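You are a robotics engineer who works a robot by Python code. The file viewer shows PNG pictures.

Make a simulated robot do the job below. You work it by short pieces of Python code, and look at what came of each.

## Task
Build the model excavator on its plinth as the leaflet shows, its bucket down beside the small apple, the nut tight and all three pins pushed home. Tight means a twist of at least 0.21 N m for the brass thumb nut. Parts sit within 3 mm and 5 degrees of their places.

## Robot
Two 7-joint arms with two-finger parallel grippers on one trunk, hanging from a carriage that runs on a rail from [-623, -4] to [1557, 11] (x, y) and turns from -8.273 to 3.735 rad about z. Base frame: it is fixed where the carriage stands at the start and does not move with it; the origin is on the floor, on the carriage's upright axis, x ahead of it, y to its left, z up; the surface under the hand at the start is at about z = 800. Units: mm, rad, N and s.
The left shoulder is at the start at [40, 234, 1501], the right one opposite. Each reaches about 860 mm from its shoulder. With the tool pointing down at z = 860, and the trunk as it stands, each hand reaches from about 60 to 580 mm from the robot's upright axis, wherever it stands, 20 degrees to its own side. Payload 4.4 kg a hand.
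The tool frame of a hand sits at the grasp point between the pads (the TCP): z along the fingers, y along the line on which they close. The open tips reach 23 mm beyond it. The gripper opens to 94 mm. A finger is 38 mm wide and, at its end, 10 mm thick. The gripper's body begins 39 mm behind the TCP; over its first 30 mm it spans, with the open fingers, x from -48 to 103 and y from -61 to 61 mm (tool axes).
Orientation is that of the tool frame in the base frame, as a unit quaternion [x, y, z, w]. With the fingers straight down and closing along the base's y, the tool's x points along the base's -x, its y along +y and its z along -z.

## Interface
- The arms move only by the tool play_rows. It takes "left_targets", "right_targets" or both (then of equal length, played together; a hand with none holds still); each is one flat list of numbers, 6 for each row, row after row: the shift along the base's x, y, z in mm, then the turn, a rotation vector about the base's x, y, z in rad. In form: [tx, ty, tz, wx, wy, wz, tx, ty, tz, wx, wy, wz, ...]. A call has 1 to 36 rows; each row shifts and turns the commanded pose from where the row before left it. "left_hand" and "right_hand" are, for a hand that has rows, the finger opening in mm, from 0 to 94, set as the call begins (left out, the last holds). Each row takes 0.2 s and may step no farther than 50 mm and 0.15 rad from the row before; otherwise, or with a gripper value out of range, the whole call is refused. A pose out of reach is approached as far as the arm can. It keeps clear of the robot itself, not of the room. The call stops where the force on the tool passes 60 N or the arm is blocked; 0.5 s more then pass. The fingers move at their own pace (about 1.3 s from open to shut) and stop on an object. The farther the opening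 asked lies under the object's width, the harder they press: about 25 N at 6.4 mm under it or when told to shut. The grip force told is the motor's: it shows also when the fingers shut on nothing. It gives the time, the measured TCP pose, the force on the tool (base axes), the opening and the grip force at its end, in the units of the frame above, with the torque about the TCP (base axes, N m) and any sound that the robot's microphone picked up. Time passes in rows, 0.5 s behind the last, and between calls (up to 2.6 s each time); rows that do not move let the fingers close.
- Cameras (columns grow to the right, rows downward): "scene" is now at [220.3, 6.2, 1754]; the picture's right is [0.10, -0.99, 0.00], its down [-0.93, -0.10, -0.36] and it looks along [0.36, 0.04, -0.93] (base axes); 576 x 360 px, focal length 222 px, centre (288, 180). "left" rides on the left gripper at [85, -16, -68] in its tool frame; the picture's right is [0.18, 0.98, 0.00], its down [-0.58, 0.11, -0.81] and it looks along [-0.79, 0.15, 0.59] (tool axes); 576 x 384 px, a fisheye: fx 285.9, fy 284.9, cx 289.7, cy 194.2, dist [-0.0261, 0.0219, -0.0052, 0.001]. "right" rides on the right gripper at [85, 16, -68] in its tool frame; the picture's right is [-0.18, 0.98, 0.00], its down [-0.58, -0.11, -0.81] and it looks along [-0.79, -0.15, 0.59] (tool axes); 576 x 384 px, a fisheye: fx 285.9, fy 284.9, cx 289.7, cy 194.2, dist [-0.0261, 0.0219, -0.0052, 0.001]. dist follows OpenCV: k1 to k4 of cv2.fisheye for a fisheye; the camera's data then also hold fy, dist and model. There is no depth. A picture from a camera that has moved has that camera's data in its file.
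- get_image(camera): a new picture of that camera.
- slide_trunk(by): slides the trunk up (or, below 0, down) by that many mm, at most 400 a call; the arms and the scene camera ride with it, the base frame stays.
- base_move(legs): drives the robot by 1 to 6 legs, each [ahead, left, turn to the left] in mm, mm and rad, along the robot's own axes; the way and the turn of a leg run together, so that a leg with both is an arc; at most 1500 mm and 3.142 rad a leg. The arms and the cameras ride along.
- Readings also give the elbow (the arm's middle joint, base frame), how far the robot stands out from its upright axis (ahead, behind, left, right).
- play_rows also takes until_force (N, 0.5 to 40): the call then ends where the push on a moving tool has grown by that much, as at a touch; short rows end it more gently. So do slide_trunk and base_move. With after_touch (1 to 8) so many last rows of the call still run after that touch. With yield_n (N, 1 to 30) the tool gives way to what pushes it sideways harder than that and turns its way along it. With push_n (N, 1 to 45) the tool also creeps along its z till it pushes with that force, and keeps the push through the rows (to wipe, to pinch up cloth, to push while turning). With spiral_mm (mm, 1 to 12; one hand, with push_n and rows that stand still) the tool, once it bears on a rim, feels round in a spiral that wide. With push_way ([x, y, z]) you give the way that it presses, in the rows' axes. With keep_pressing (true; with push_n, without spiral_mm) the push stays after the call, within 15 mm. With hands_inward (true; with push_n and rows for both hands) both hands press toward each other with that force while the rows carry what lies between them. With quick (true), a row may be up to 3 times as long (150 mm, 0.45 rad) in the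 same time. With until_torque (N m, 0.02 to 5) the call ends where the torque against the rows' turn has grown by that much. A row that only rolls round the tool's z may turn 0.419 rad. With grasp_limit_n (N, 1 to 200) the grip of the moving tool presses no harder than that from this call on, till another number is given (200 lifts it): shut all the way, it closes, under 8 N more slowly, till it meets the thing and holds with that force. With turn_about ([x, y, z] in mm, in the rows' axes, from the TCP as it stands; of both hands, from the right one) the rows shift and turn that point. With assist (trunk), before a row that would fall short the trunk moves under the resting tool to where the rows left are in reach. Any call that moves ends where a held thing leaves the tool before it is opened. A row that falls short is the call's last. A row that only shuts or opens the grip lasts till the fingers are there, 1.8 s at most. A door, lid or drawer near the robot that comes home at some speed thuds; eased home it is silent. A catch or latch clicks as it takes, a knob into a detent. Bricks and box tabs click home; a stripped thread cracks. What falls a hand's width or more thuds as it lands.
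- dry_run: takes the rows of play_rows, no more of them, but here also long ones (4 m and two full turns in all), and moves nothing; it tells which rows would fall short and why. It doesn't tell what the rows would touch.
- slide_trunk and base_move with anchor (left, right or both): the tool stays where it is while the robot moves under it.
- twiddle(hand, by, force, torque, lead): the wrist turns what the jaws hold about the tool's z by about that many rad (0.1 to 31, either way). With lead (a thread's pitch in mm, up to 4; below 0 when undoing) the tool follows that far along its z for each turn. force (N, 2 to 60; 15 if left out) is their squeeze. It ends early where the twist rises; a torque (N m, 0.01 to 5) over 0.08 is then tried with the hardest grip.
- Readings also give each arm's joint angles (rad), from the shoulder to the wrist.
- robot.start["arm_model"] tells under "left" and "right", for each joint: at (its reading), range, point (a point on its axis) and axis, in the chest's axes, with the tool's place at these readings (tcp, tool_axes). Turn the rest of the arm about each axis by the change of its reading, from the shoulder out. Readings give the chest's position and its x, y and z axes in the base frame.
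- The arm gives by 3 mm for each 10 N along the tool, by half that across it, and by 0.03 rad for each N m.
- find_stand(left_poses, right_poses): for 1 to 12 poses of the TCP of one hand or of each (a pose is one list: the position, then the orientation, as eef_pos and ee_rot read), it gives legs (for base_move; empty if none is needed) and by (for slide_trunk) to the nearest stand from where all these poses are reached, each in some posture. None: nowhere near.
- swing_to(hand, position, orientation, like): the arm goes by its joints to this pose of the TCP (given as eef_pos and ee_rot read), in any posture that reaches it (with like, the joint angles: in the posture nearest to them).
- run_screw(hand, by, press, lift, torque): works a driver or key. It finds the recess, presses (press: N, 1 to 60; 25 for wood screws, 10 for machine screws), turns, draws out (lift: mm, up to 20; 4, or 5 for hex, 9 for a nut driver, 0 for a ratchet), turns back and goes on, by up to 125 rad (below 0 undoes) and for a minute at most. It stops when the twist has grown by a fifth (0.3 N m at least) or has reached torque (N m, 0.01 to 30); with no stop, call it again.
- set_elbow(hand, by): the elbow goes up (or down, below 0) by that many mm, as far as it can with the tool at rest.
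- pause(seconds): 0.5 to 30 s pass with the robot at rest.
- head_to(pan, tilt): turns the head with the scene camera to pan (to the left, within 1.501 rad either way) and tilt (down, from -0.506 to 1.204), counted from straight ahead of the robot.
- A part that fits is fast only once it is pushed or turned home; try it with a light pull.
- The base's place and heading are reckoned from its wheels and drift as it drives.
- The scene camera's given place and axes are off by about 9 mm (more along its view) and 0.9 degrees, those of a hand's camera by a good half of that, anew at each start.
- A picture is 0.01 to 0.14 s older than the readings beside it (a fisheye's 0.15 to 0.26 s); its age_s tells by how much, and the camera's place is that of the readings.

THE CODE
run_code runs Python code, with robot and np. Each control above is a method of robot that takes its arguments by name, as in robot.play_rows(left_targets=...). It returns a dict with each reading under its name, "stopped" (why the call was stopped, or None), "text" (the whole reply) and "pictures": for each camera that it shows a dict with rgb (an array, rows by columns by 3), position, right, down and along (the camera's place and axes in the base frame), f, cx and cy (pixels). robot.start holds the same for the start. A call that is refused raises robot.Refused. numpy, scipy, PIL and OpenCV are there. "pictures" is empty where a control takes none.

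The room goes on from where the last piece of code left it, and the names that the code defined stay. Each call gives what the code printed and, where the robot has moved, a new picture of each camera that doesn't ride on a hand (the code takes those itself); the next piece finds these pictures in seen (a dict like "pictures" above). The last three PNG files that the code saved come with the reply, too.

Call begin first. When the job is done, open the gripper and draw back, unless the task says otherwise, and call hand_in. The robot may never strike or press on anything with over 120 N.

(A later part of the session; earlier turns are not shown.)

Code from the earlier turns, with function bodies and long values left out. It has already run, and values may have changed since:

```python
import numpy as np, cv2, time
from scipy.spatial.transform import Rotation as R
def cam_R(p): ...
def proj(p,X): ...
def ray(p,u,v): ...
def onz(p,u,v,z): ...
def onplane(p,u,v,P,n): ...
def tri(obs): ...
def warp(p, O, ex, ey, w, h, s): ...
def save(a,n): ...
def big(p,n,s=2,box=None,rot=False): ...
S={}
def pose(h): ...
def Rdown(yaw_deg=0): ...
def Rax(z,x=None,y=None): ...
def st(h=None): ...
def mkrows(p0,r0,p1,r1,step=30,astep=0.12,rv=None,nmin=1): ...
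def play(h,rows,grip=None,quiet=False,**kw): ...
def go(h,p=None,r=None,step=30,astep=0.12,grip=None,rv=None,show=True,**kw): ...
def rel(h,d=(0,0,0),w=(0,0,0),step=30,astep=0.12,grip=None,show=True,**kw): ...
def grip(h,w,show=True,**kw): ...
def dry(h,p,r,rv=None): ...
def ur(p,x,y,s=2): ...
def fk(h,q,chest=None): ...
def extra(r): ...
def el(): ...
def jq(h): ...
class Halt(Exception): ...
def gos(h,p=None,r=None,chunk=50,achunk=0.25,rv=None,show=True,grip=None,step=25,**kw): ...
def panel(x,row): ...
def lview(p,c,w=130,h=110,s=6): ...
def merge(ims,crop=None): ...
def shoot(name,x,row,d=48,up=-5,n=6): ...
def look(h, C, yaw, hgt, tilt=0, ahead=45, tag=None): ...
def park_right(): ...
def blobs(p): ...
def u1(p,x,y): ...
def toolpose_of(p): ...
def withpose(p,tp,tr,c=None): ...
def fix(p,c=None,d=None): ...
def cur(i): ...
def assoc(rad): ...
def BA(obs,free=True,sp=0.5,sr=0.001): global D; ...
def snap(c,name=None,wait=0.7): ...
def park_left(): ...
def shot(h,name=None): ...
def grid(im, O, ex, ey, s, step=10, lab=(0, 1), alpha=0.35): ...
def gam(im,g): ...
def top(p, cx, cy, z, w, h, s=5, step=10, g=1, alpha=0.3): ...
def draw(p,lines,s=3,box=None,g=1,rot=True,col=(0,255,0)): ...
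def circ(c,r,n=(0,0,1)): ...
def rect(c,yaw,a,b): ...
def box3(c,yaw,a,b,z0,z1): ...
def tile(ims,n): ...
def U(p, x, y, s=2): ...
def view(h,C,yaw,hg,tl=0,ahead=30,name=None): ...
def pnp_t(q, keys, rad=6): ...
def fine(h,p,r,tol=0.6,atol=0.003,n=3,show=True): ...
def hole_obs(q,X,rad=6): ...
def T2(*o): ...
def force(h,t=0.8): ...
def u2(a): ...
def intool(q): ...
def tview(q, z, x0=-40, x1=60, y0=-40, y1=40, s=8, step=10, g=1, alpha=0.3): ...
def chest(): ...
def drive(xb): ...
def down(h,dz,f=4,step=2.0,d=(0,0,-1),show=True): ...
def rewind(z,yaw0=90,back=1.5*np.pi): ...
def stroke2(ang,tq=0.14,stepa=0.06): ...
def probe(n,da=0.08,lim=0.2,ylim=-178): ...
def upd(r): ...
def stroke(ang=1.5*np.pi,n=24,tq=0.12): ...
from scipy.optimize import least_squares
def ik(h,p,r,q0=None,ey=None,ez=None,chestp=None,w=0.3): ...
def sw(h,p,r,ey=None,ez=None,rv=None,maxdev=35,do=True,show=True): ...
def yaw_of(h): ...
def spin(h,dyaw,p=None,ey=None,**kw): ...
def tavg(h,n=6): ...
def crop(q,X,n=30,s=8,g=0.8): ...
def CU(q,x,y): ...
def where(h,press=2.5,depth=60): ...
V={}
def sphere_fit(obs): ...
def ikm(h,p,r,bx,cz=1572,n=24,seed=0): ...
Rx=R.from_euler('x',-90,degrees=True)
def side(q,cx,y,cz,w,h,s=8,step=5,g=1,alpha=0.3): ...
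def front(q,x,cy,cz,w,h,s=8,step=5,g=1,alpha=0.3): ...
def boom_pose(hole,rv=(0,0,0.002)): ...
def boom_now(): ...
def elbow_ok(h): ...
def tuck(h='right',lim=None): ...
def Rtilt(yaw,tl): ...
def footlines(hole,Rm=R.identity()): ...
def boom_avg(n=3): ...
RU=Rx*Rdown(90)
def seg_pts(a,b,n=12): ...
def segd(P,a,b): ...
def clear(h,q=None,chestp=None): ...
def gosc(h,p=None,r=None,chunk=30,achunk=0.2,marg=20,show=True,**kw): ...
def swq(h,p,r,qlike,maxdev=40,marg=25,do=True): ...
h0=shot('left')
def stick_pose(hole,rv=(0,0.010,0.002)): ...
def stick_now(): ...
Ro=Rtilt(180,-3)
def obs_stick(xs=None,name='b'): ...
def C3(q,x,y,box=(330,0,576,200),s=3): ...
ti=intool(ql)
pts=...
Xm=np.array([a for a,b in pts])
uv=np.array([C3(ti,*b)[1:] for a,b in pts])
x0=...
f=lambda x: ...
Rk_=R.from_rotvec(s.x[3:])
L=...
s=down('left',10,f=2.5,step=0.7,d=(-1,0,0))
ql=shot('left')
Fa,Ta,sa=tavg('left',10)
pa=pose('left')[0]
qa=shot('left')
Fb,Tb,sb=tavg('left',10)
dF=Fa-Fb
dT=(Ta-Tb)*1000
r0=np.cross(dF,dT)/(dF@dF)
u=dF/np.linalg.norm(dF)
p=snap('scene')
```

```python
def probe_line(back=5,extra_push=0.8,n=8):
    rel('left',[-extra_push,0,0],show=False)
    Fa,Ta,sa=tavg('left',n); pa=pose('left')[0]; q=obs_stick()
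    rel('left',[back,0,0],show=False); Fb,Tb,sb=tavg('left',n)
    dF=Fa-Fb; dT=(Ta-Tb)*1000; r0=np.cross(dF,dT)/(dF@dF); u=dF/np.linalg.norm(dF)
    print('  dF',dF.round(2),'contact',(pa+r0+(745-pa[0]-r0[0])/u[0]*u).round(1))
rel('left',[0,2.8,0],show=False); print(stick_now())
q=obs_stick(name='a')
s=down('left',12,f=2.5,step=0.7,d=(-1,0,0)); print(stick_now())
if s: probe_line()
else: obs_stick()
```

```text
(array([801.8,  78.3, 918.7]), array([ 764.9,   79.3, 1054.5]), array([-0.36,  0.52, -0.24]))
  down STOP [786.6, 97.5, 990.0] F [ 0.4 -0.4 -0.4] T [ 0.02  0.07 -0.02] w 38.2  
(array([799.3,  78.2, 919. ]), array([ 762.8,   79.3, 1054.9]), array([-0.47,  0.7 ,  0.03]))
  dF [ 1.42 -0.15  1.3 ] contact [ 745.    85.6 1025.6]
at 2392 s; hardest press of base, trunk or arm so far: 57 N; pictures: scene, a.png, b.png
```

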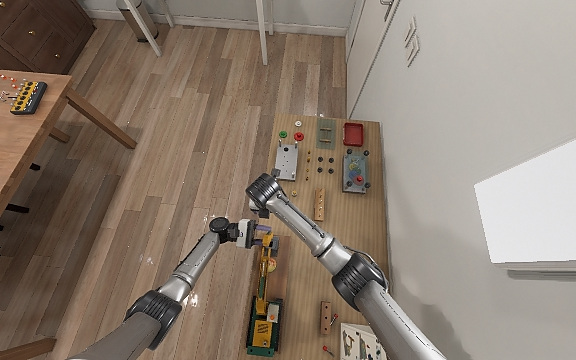

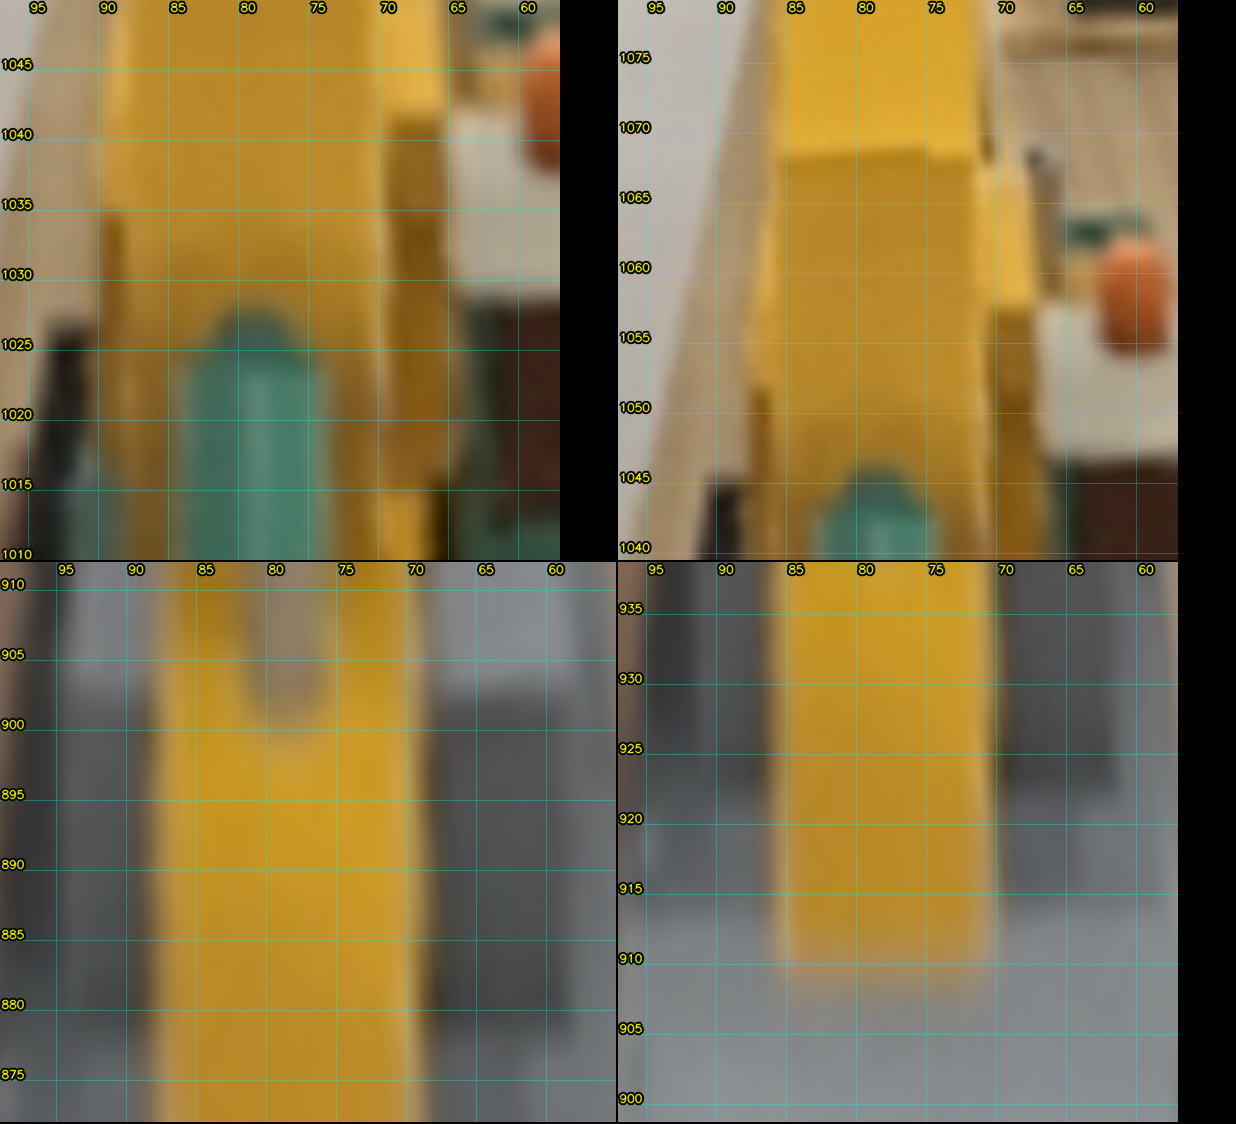

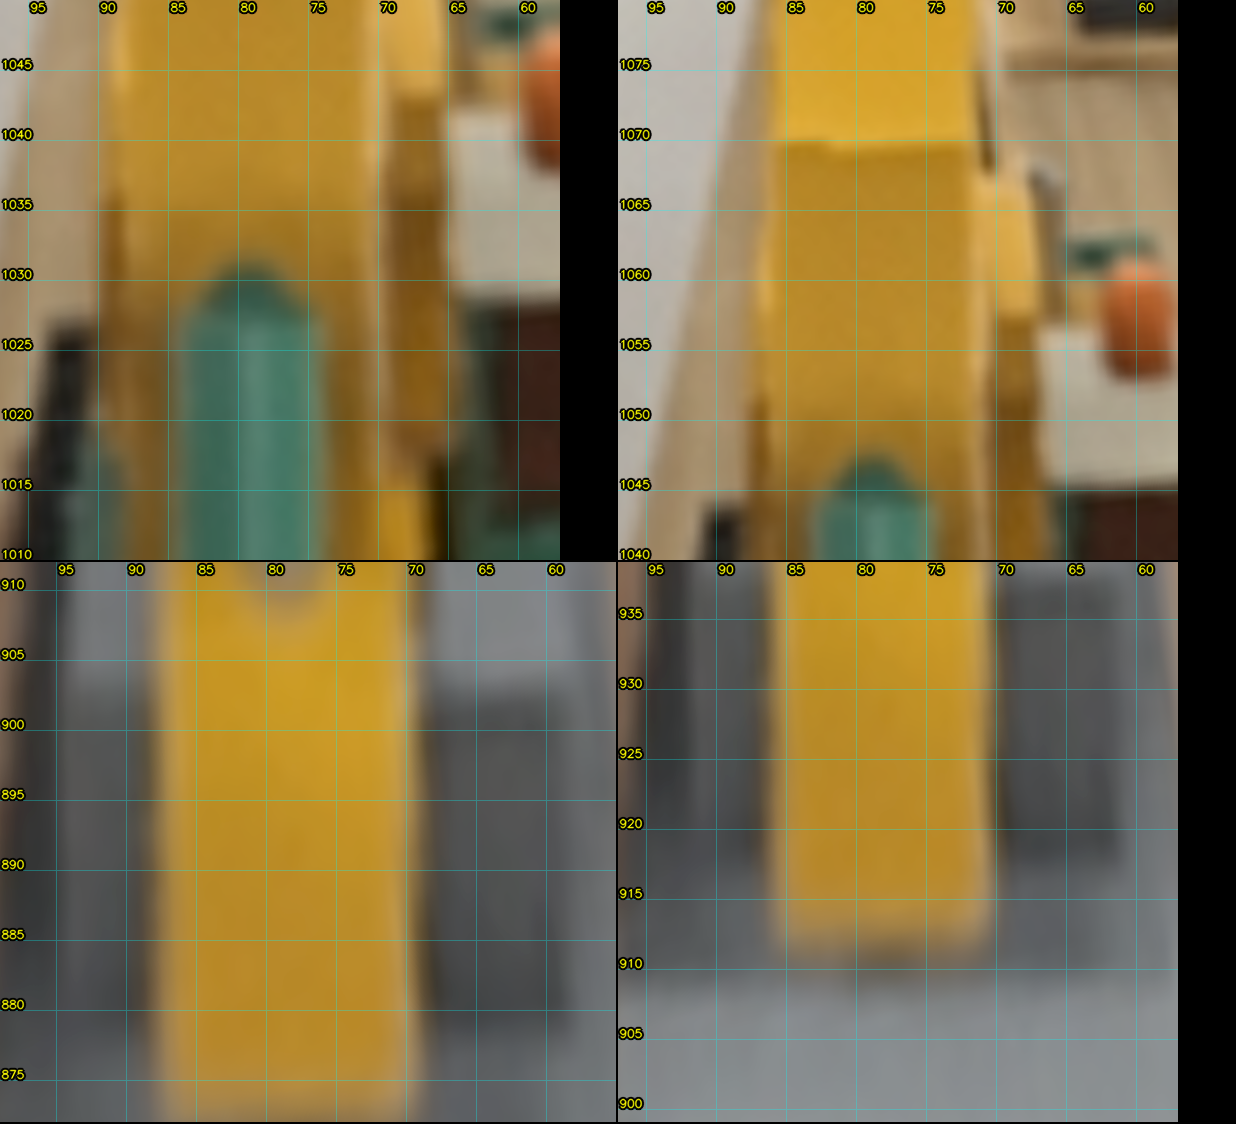

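```python
rel('left',[0,-1.6,0],show=False); print(stick_now())
q=obs_stick(name='a')
s=down('left',12,f=2.5,step=0.7,d=(-1,0,0)); print(stick_now())
if s:
    rel('left',[-0.6,0,0],show=False); print(tavg('left',2)[0])
    for dy in (-1.5,3.0,-3.5):
        rel('left',[0,dy,0],step=0.3,show=False); F=tavg('left',3)[0]; print(dy,F.round(1),stick_now()[1])
        if F[0]<0.5: break
q=obs_stick(); ql=shot('left'); big(ql,'c',3,(330,0,576,200),rot=True)
```

```text
(array([801.7,  75.5, 918.4]), array([ 764.8,   76.3, 1054.2]), array([-0.27,  0.52, -0.11]))
  down STOP [785.1, 94.4, 989.4] F [ 0.4 -0.6 -0.3] T [ 0.04  0.09 -0.01] w 38.2  
(array([797.7,  75.2, 918.4]), array([ 761.3,   76.2, 1054.3]), array([-0.4 ,  0.75, -0.02]))
[ 1.9  -0.3   1.35]
-1.5 [0.8 0.  0. ] [ 760.6   74.9 1053.7]
3.0 [ 1.1  0.3 -0.1] [ 761.1   76.8 1054.8]
-3.5 [ 0.6  0.8 -0.5] [ 760.4   73.9 1054.4]
at 2411 s; hardest press of base, trunk or arm so far: 57 N; pictures: scene, a.png, b.png, c.png
```

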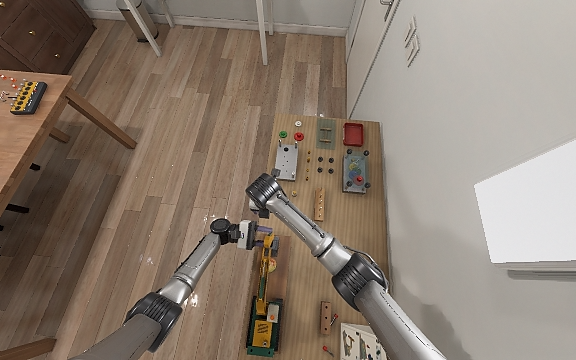

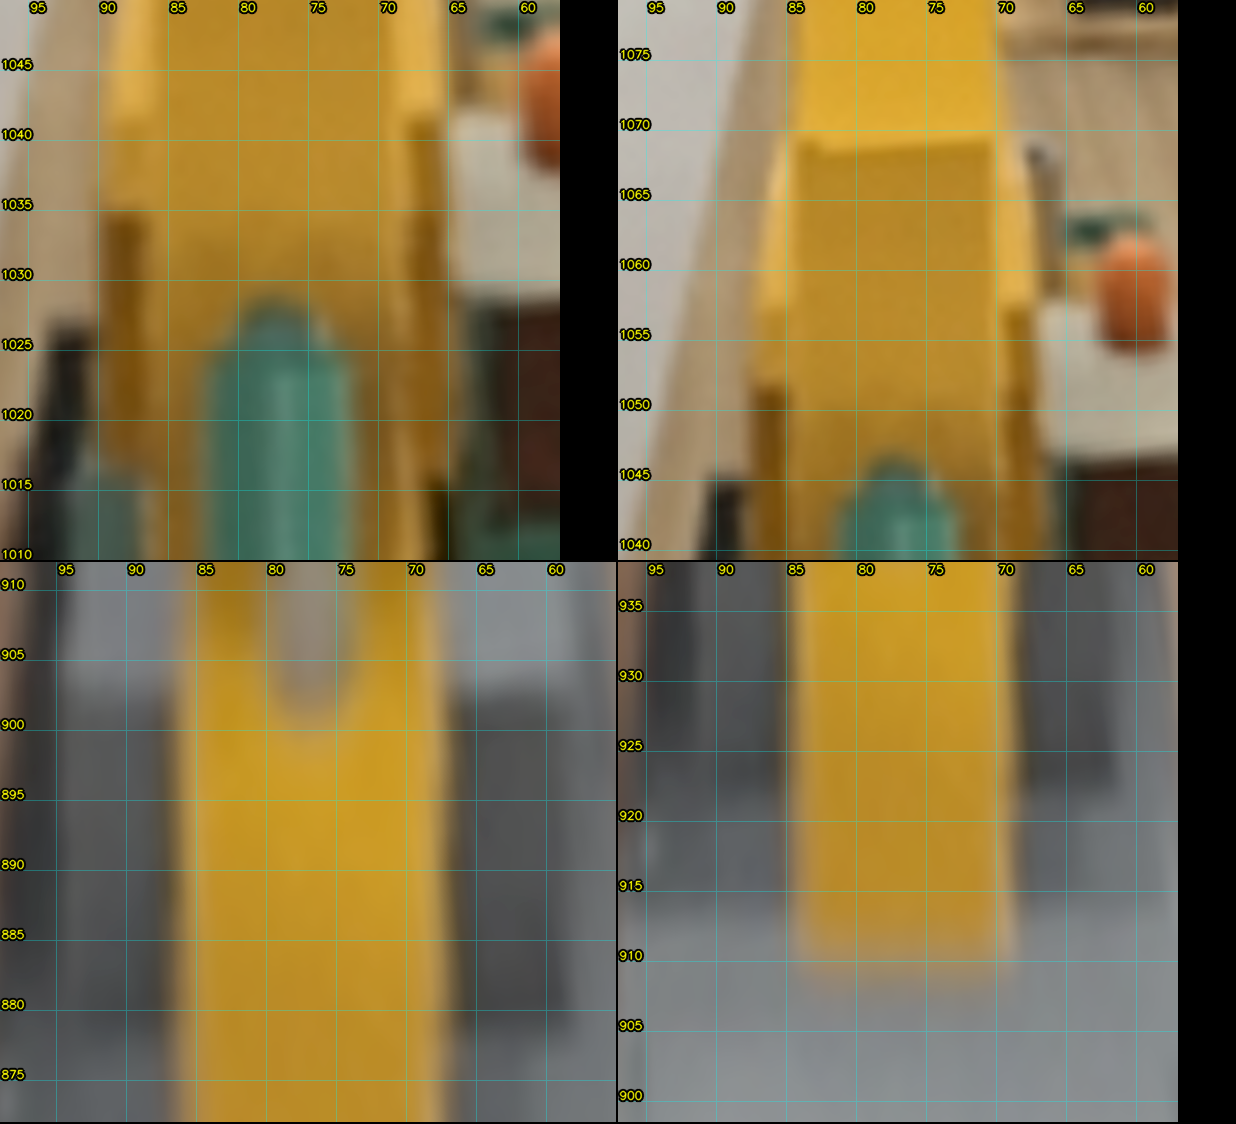

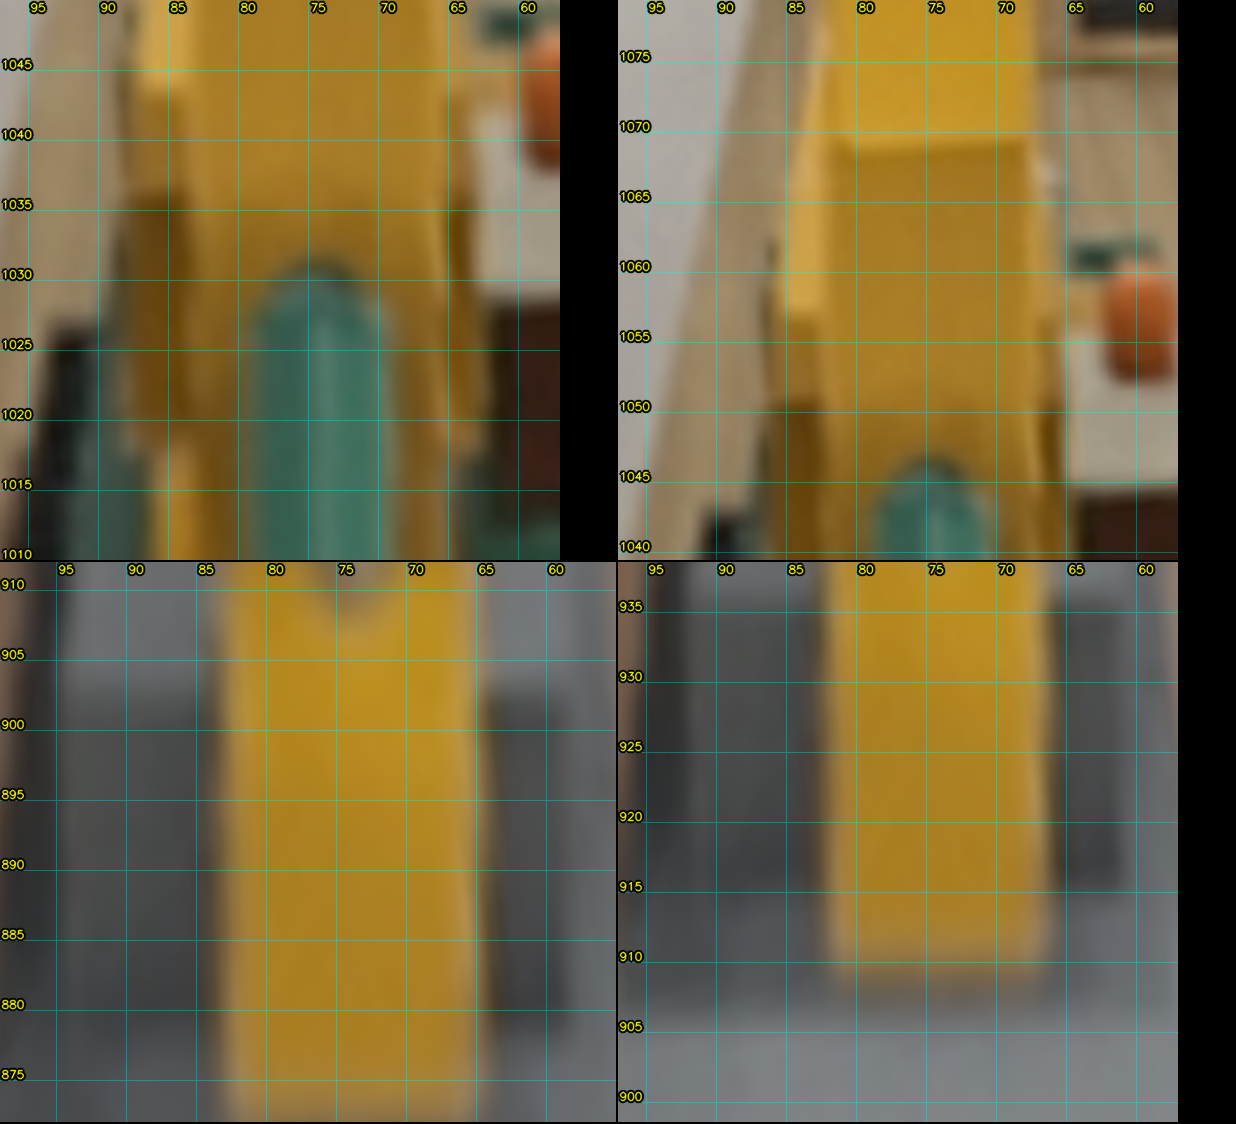

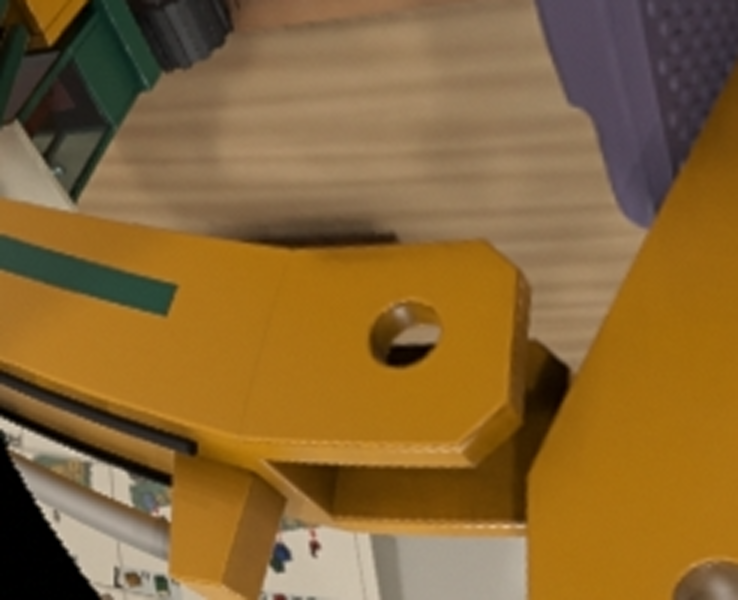

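```python
def meas(q=None):
    q=q or shot('right'); s=10; ys=97-np.arange(400)/s
    im=warp(q,[746,97,1050],[0,-1,0],[0,0,-1],40,50,s).astype(float); zs_=1050-np.arange(500)/s
    band=im[(zs_>1029.5)&(zs_<1033.5)].mean(0); sat=(band[:,0]-band[:,2])/band.sum(1)
    ins=np.median(sat[130:260]); 
    def edge(side):
        idx=np.arange(200,0,-1) if side==0 else np.arange(200,399)
        out=np.median(sat[20:40]) if side==0 else np.median(sat[370:390]); th=(ins+out)/2
        for i in idx:
            if sat[i]<th: return ys[i]
    a,b=edge(0),edge(1)
    band=im[(zs_>1003)&(zs_<1018)].mean(0); gr=np.clip(band[:,1]-band[:,0]-5,0,None); m=(ys>68)&(ys<86.5); yb=(gr[m]*ys[m]).sum()/gr[m].sum()
    cy=q['position'][1]; yb=cy+(yb-cy)*0.79
    return round((a+b)/2,2),round(a-b,1),round(yb,2),round(yb-(a+b)/2,2)
def lefthole(q=None):
    q=q or shot('left'); g=cv2.cvtColor(q['rgb'],cv2.COLOR_RGB2GRAY).astype(np.float32)
    if 'TPL' not in globals():
        globals()['TPL']=g[88-16:88+16,441-16:441+16].copy()
    r=cv2.matchTemplate(cv2.resize(g[30:150,380:520],None,fx=4,fy=4,interpolation=cv2.INTER_CUBIC),cv2.resize(TPL,None,fx=4,fy=4,interpolation=cv2.INTER_CUBIC),cv2.TM_CCOEFF_NORMED)
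    j,i=np.unravel_index(r.argmax(),r.shape); X=onplane(intool(q),380+i/4+16,30+j/4+16,[0,0,6.3],[0,0,1]); return X[:2].round(1)
print(meas(),lefthole())
rel('left',[4,0,0],show=False); print(meas(),lefthole())
rel('left',[0,2.6,0],show=False); print(meas(),lefthole())
s=down('left',8,f=2.2,step=0.7,d=(-1,0,0)); print(stick_now())
rel('left',[-0.5,0,0],show=False)
for i in range(12):
    m=meas(); print(i,m,lefthole(),tavg('left',2)[0].round(1))
    if m[3]<-2 or S['left_force'][1]>2.2: break
    rel('left',[0,-0.5,0],step=0.25,show=False)
```

```text
(np.float64(75.75), np.float64(25.3), np.float64(74.4), np.float64(-1.35)) [52.7 39.5]
(np.float64(76.5), np.float64(24.8), np.float64(74.83), np.float64(-1.67)) [52.9 42.9]
(np.float64(76.5), np.float64(24.8), np.float64(76.95), np.float64(0.45)) [53.5 41.1]
  down STOP [785.2, 95.2, 989.0] F [ 0.2 -0.5  0.2] T [-0.01  0.08 -0.01] w 38.2  
(array([797.9,  76.1, 918. ]), array([ 761.4,   76.9, 1053.9]), array([-0.38,  0.7 ,  0.16]))
0 (np.float64(70.5), np.float64(13.0), np.float64(76.87), np.float64(6.37)) [52.7 38.3] [0.8 0.  0.2]
1 (np.float64(70.5), np.float64(13.0), np.float64(76.86), np.float64(6.36)) [52.7 38.4] [ 0.6 -0.2  0.2]
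2 (np.float64(70.55), np.float64(12.9), np.float64(76.88), np.float64(6.33)) [52.7 38.4] [ 0.   0.2 -0.8]
3 (np.float64(70.35), np.float64(13.3), np.float64(76.57), np.float64(6.22)) [52.7 38.4] [ 1.6 -0.   0.7]
4 (np.float64(75.65), np.float64(25.3), np.float64(75.59), np.float64(-0.06)) [52.9 38.5] [ 0.8  0.7 -0.6]
5 (np.float64(75.75), np.float64(25.3), np.float64(75.58), np.float64(-0.17)) [52.9 38.5] [ 0.6  0.3 -0.1]
6 (np.float64(81.5), np.float64(12.2), np.float64(74.62), np.float64(-6.88)) [52.9 38.6] [1.8 0.4 0. ]
at 2440 s; hardest press of base, trunk or arm so far: 57 N; pictures: scene
```

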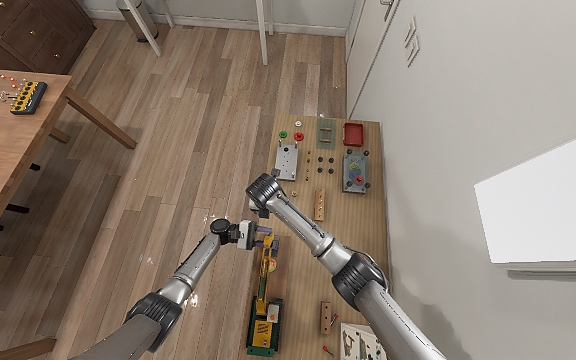

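```python
def meas(q=None):
    q=q or shot('right'); s=10; ys=97-np.arange(400)/s
    im=warp(q,[746,97,1050],[0,-1,0],[0,0,-1],40,50,s).astype(float); zs_=1050-np.arange(500)/s
    band=im[(zs_>1031)&(zs_<1035)].mean(0); sat=(band[:,0]-band[:,2])/band.sum(1)
    ins=np.percentile(sat[100:300],70)
    a=ys[30+np.argmax(sat[30:200]>(ins+np.median(sat[15:35]))/2)]; b=ys[370-np.argmax(sat[370:200:-1]>(ins+np.median(sat[365:385]))/2)]
    band=im[(zs_>1003)&(zs_<1018)].mean(0); gr=np.clip(band[:,1]-band[:,0]-5,0,None); m=(ys>68)&(ys<86.5); yb=(gr[m]*ys[m]).sum()/gr[m].sum()
    cy=q['position'][1]; yb=cy+(yb-cy)*0.79
    return np.round([(a+b)/2,a-b,yb,yb-(a+b)/2],2)
print(meas(),lefthole())
rel('left',[4,0,0],show=False); rel('left',[0,2.0,0],show=False); print(meas(),lefthole())
rel('left',[0,0,8],step=2,show=False); print(meas(),stick_now())
s=down('left',12,f=2.2,step=0.7,d=(-1,0,0)); print(stick_now(),meas(),lefthole())
e=np.array([0.40,0,-0.916])
for k in range(3):
    s=down('left',8,f=3.5,step=1,d=e+[-0.15,0,0]); print('   ',meas(),lefthole(),stick_now()[0])
    if k<2: rel('left',-8*e,step=1,show=False); print('    up',meas(),lefthole(),tavg('left',2)[0].round(1))
```

```text
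[74.85 24.5  74.61 -0.24] [52.9 38.7]
[76.   24.8  76.45  0.45] [52.8 40.7]
[76.05 25.3  76.06  0.01] (array([801.7,  75.2, 927.2]), array([ 764.8,   76.2, 1063. ]), array([-0.36,  0.52, -0.24]))
  down STOP [782.2, 94.3, 997.3] F [ 1.7 -0.8  0.3] T [-0.01  0.06 -0.01] w 38.2  
(array([795.2,  75.1, 926.3]), array([ 758. ,   76.1, 1062.1]), array([-0.38,  0.41, -0.13])) [76.   25.   76.78  0.78] [45.  37.6]
  down free [783.8, 94.9, 991.5] F [2.9 0.1 2.4] T [-0.03  0.25  0.02] w 38.2  
    [76.15 24.5  76.72  0.57] [51.1 38. ] [795.9  75.7 920.3]
    up [76.3  24.8  75.75 -0.55] [48.7 76.1] [ 0.   0.2 -0.8]
  down free [780.4, 95.2, 989.8] F [-0.5 -0.4 -0.6] T [0.01 0.   0.01] w 38.2  
    [76.25 24.5  75.6  -0.65] [50.1 35.3] [793.2  76.1 918.8]
    up [76.3  24.6  75.78 -0.52] [48.6 76.2] [-0.2 -0.2 -0.3]
  down free [779.4, 95.2, 990.1] F [ 0.  -1.   0.3] T [ 0.01  0.01 -0.01] w 38.2  
    [77.   24.8  76.89 -0.11] [49.8 33.6] [792.2  76.  919. ]
at 2472 s; hardest press of base, trunk or arm so far: 57 N; pictures: scene
```

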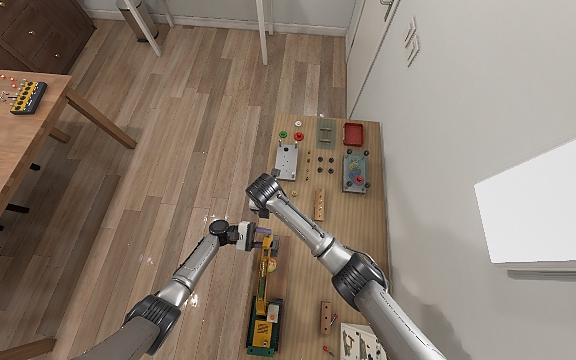

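```python
s=down('left',stick_now()[0][0]-769.6,f=3,step=1.0,d=(-1,0,0)); print(stick_now(),meas())
q=obs_stick(); ql=shot('left'); big(ql,'a',2,rot=True)
save(tile([side(ql,770,84,912,50,40,s=12,g=0.6),side(ql,730,89,1030,60,40,s=12,g=0.8)],2),'c')
```

```text
down free [756.8, 93.8, 990.7] F [ 0.  -0.6 -0.4] T [0. 0. 0.] w 38.2  
(array([769.6,  74.6, 919.7]), array([ 732.7,   75.6, 1055.5]), array([-0.36,  0.52, -0.24])) [76.35 24.9  75.66 -0.69]
at 2480 s; hardest press of base, trunk or arm so far: 57 N; pictures: scene, b.png, a.png, c.png
```

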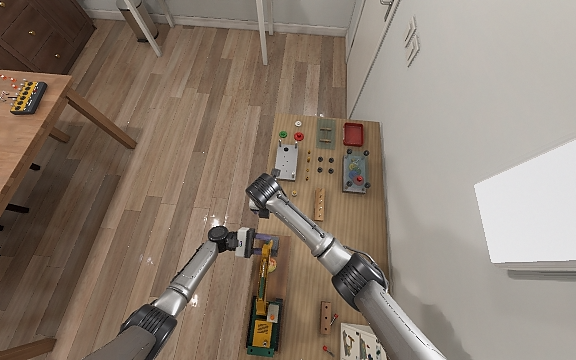

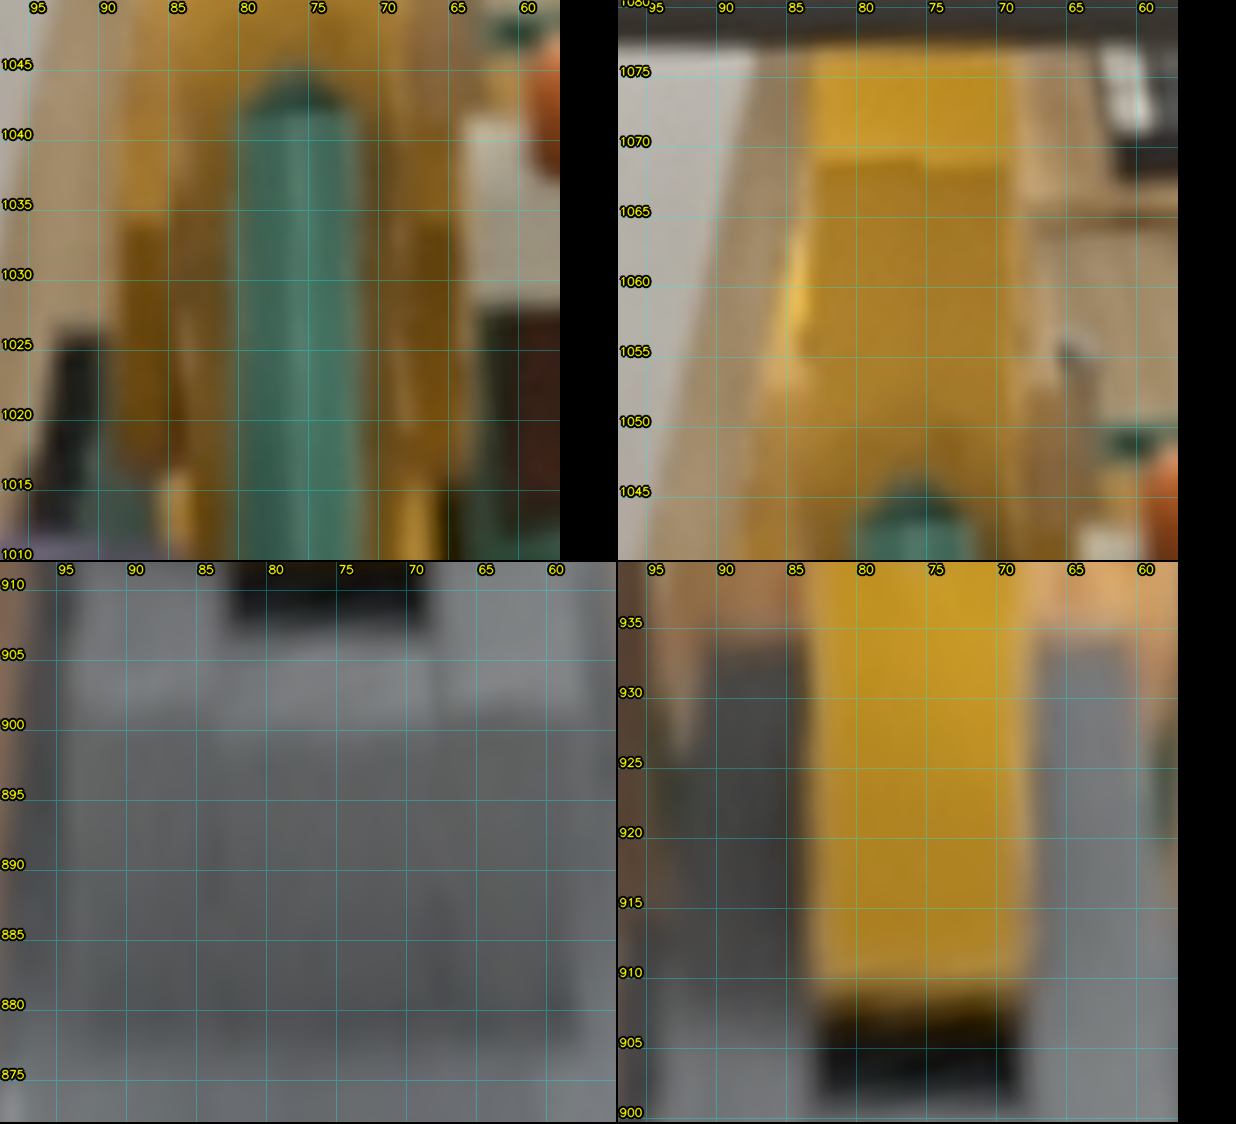

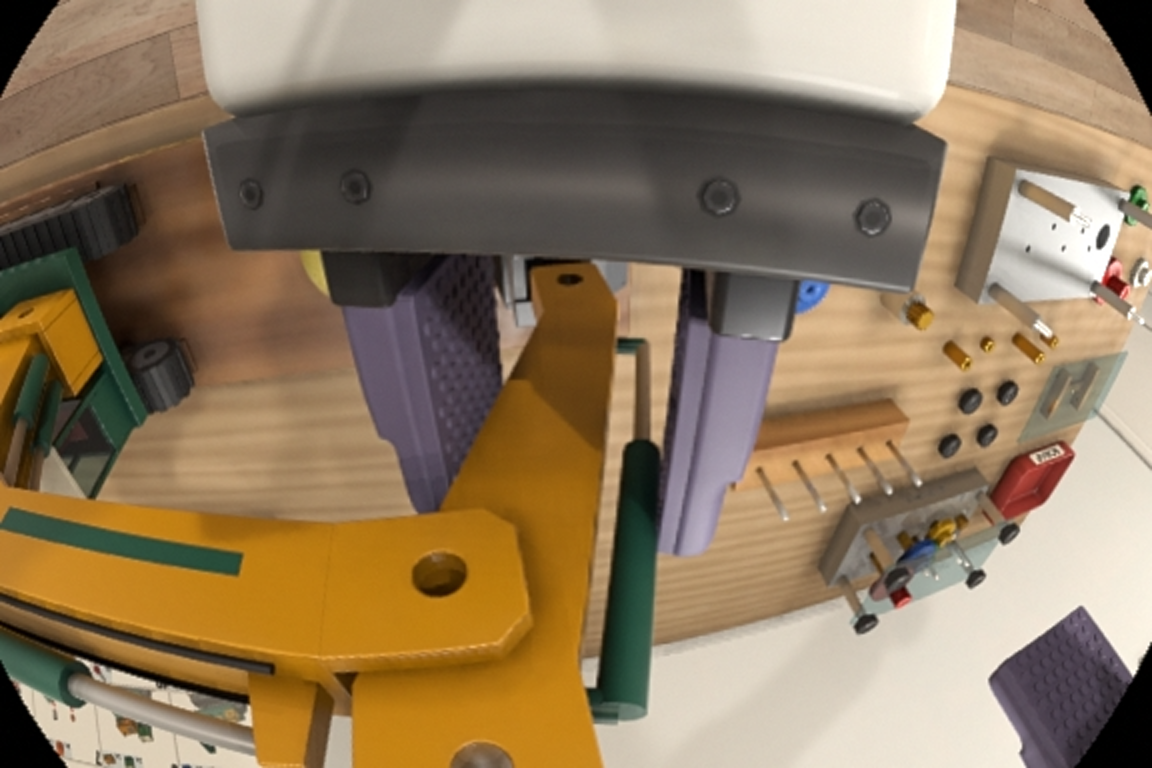

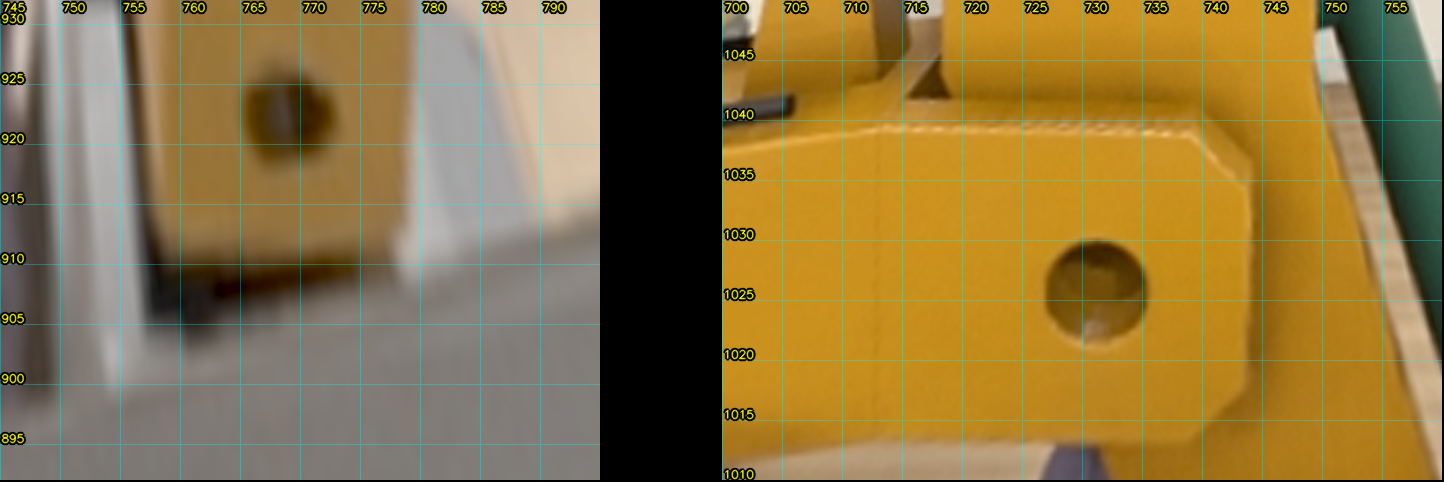

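```python
s=down('left',12,f=2.5,step=0.8); print(stick_now())
if not s:
    s=down('left',19,f=3,step=0.8); print(stick_now())
q=obs_stick(); ql=shot('left'); big(ql,'a',2,rot=True)
save(tile([side(ql,770,84,905,50,40,s=12,g=0.6),side(ql,730,89,1030,60,40,s=12,g=0.8)],2),'c')
```

```text
down free [756.6, 95.0, 978.4] F [ 0.4 -0.6 -0.2] T [-0.01  0.01  0.01] w 38.2  
(array([769.4,  75.9, 907.4]), array([ 732.7,   76.7, 1043.2]), array([-0.36,  0.59,  0.05]))
  down STOP [757.0, 95.4, 963.8] F [-0.2 -0.2  1.5] T [-0.02 -0.02  0.01] w 38.2  
(array([769.7,  76.2, 892.8]), array([ 733.1,   77.2, 1028.7]), array([-0.38,  0.63, -0.13]))
at 2490 s; hardest press of base, trunk or arm so far: 57 N; pictures: scene, b.png, a.png, c.png
```

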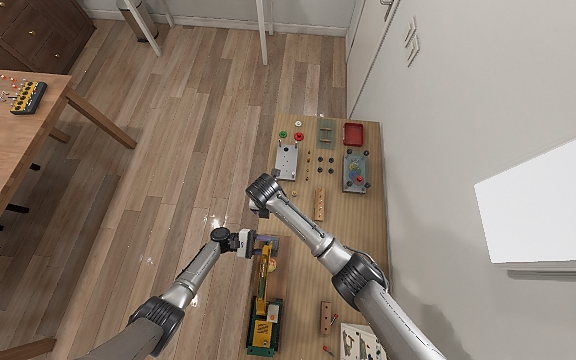

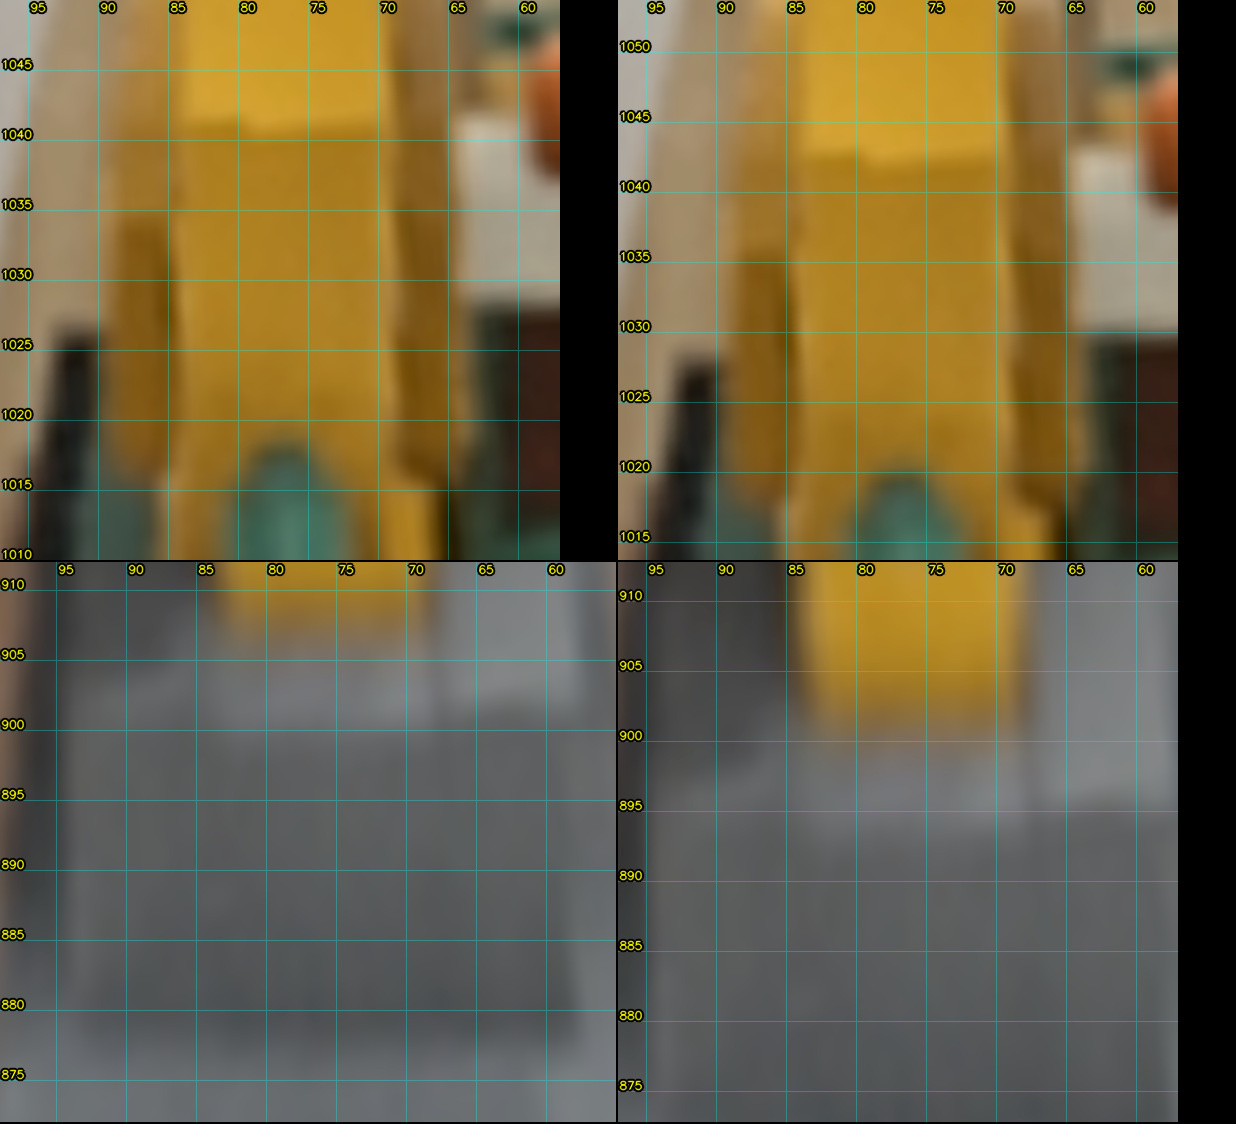

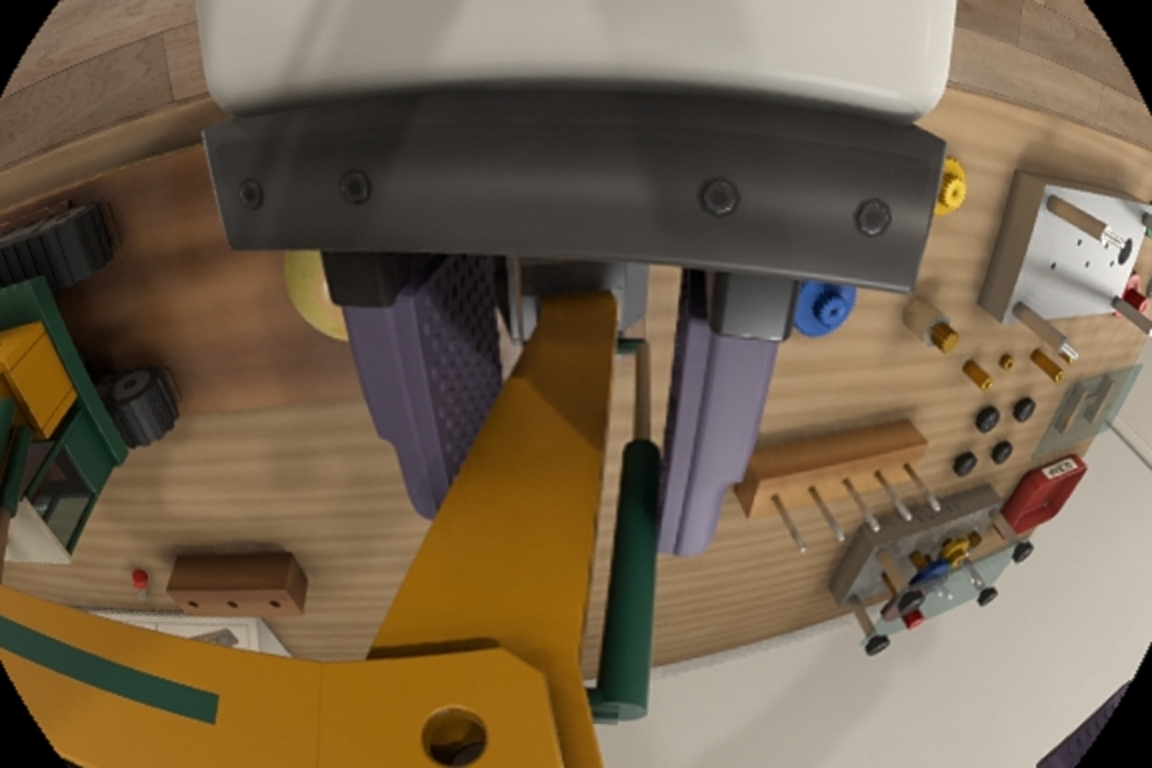

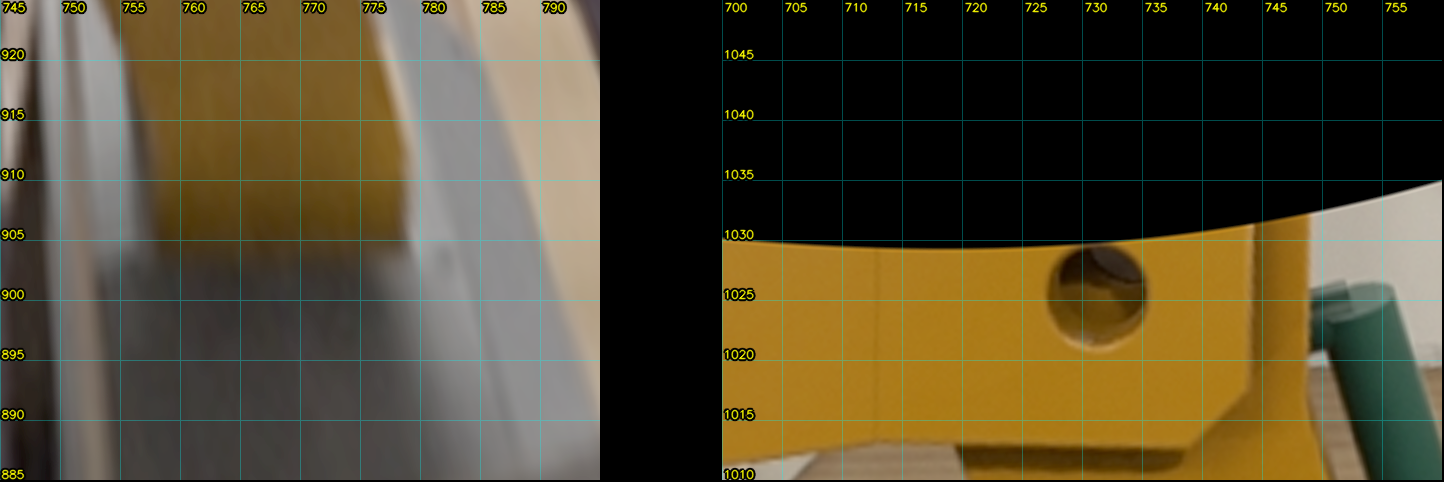

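```python
s=down('left',3,f=4,step=0.8); print(stick_now())
grip('left',54); print(force('left'))
rel('left',[0,35,0],step=5,until_force=3,show=False); rel('left',[0,50,0],step=15,show=False,grip=94)
CL=np.array([86.3,-16.3,-65.9])
def axview(X,dist=135,ang=24,mode='back'):
    if mode=='back': Rt=R.from_euler('z',-ang,degrees=True)*Rx*Rdown(0)
    else: Rt=R.from_euler('x',-ang,degrees=True)*RU
    return np.array(X,float)+[0,dist,0]-Rt.apply(CL),Rt
sw('right',[885,-40,1090],Ro,ey=-200,show=False)
gosc('left',[770,190,1000],Rx*Rdown(0),achunk=0.3,show=False)
P,Rt=axview([731.5,89,1026]); print(P); gosc('left',P,Rt,show=False); V['x1']=shot('left')
P,Rt=axview([768.5,94,892.5]); gosc('left',P+[0,20,60],Rt,show=False); gosc('left',P,Rt,show=False,until_force=5); V['x2']=shot('left'); el(); jq('left')
save(tile([side(V['x1'],731.5,89,1026,24,24,s=25,step=2,g=0.7,alpha=0.2),side(V['x2'],768.5,94,892.5,24,24,s=25,step=2,g=0.6,alpha=0.2)],2),'b')
big(V['x1'],'a',2,rot=True)
```

```text
down STOP [756.8, 95.5, 963.8] F [0.5 0.2 0.8] T [-0.05 -0.06 -0.01] w 38.2  
(array([769.6,  76.3, 892.8]), array([ 732.7,   77.3, 1028.6]), array([-0.36,  0.52, -0.24]))
L p [756.8  95.5 963.7] x [-0.346  0.007  0.938] z [-0.004 -1.     0.006] F [-0.3, 0.6, 0.7] T [0.0, -0.02, 0.0] w 54.4 g 0.0
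(array([0.3, 0.2, 0.1]), array([-0.01,  0.02,  0.  ]))
[ 783.535  128.696 1009.7  ]
  > None | left hand out of reach, approached as far as the arm can: row 2 (row 2: the arm is stretched; short by 8.0 mm and 0.0 rad)
  > None | left hand out of reach, approached as far as the arm can: row 1 (row 1: the arm is stretched; short by 18.0 mm and 0.0 rad)
L p [806.5 143.1 967.3] x [-0.913  0.408  0.   ] z [-0.408 -0.913 -0.007] F [-0.4, 0.5, 0.6] T [0.0, 0.01, -0.02] w 94.0 g 0.0
   elbows L [687.3, 273.7, 1238.0] R [618.1, -206.0, 1206.7] chest [454.3, 3.0, 1560.4] base [454.2, 2.1, -0.002]
   q left [0.463, 0.133, -0.482, 0.248, 1.733, -1.836, -0.939]
Traceback (most recent call last):
  File "code215", line 12, in <module>
    P,Rt=axview([768.5,94,892.5]); gosc('left',P+[0,20,60],Rt,show=False); gosc('left',P,Rt,show=False,until_force=5); V['x2']=shot('left'); el(); jq('left')
                                   ~~~~^^^^^^^^^^^^^^^^^^^^^^^^^^^^^^^^^^
  File "code192", line 26, in gosc
    gos(h,pi,ri,show=False,**kw); mn=np.minimum(mn,clear(h))
    ~~~^^^^^^^^^^^^^^^^^^^^^^^^^
Halt: short
at 2509 s; hardest press of base, trunk or arm so far: 57 N; pictures: scene
```

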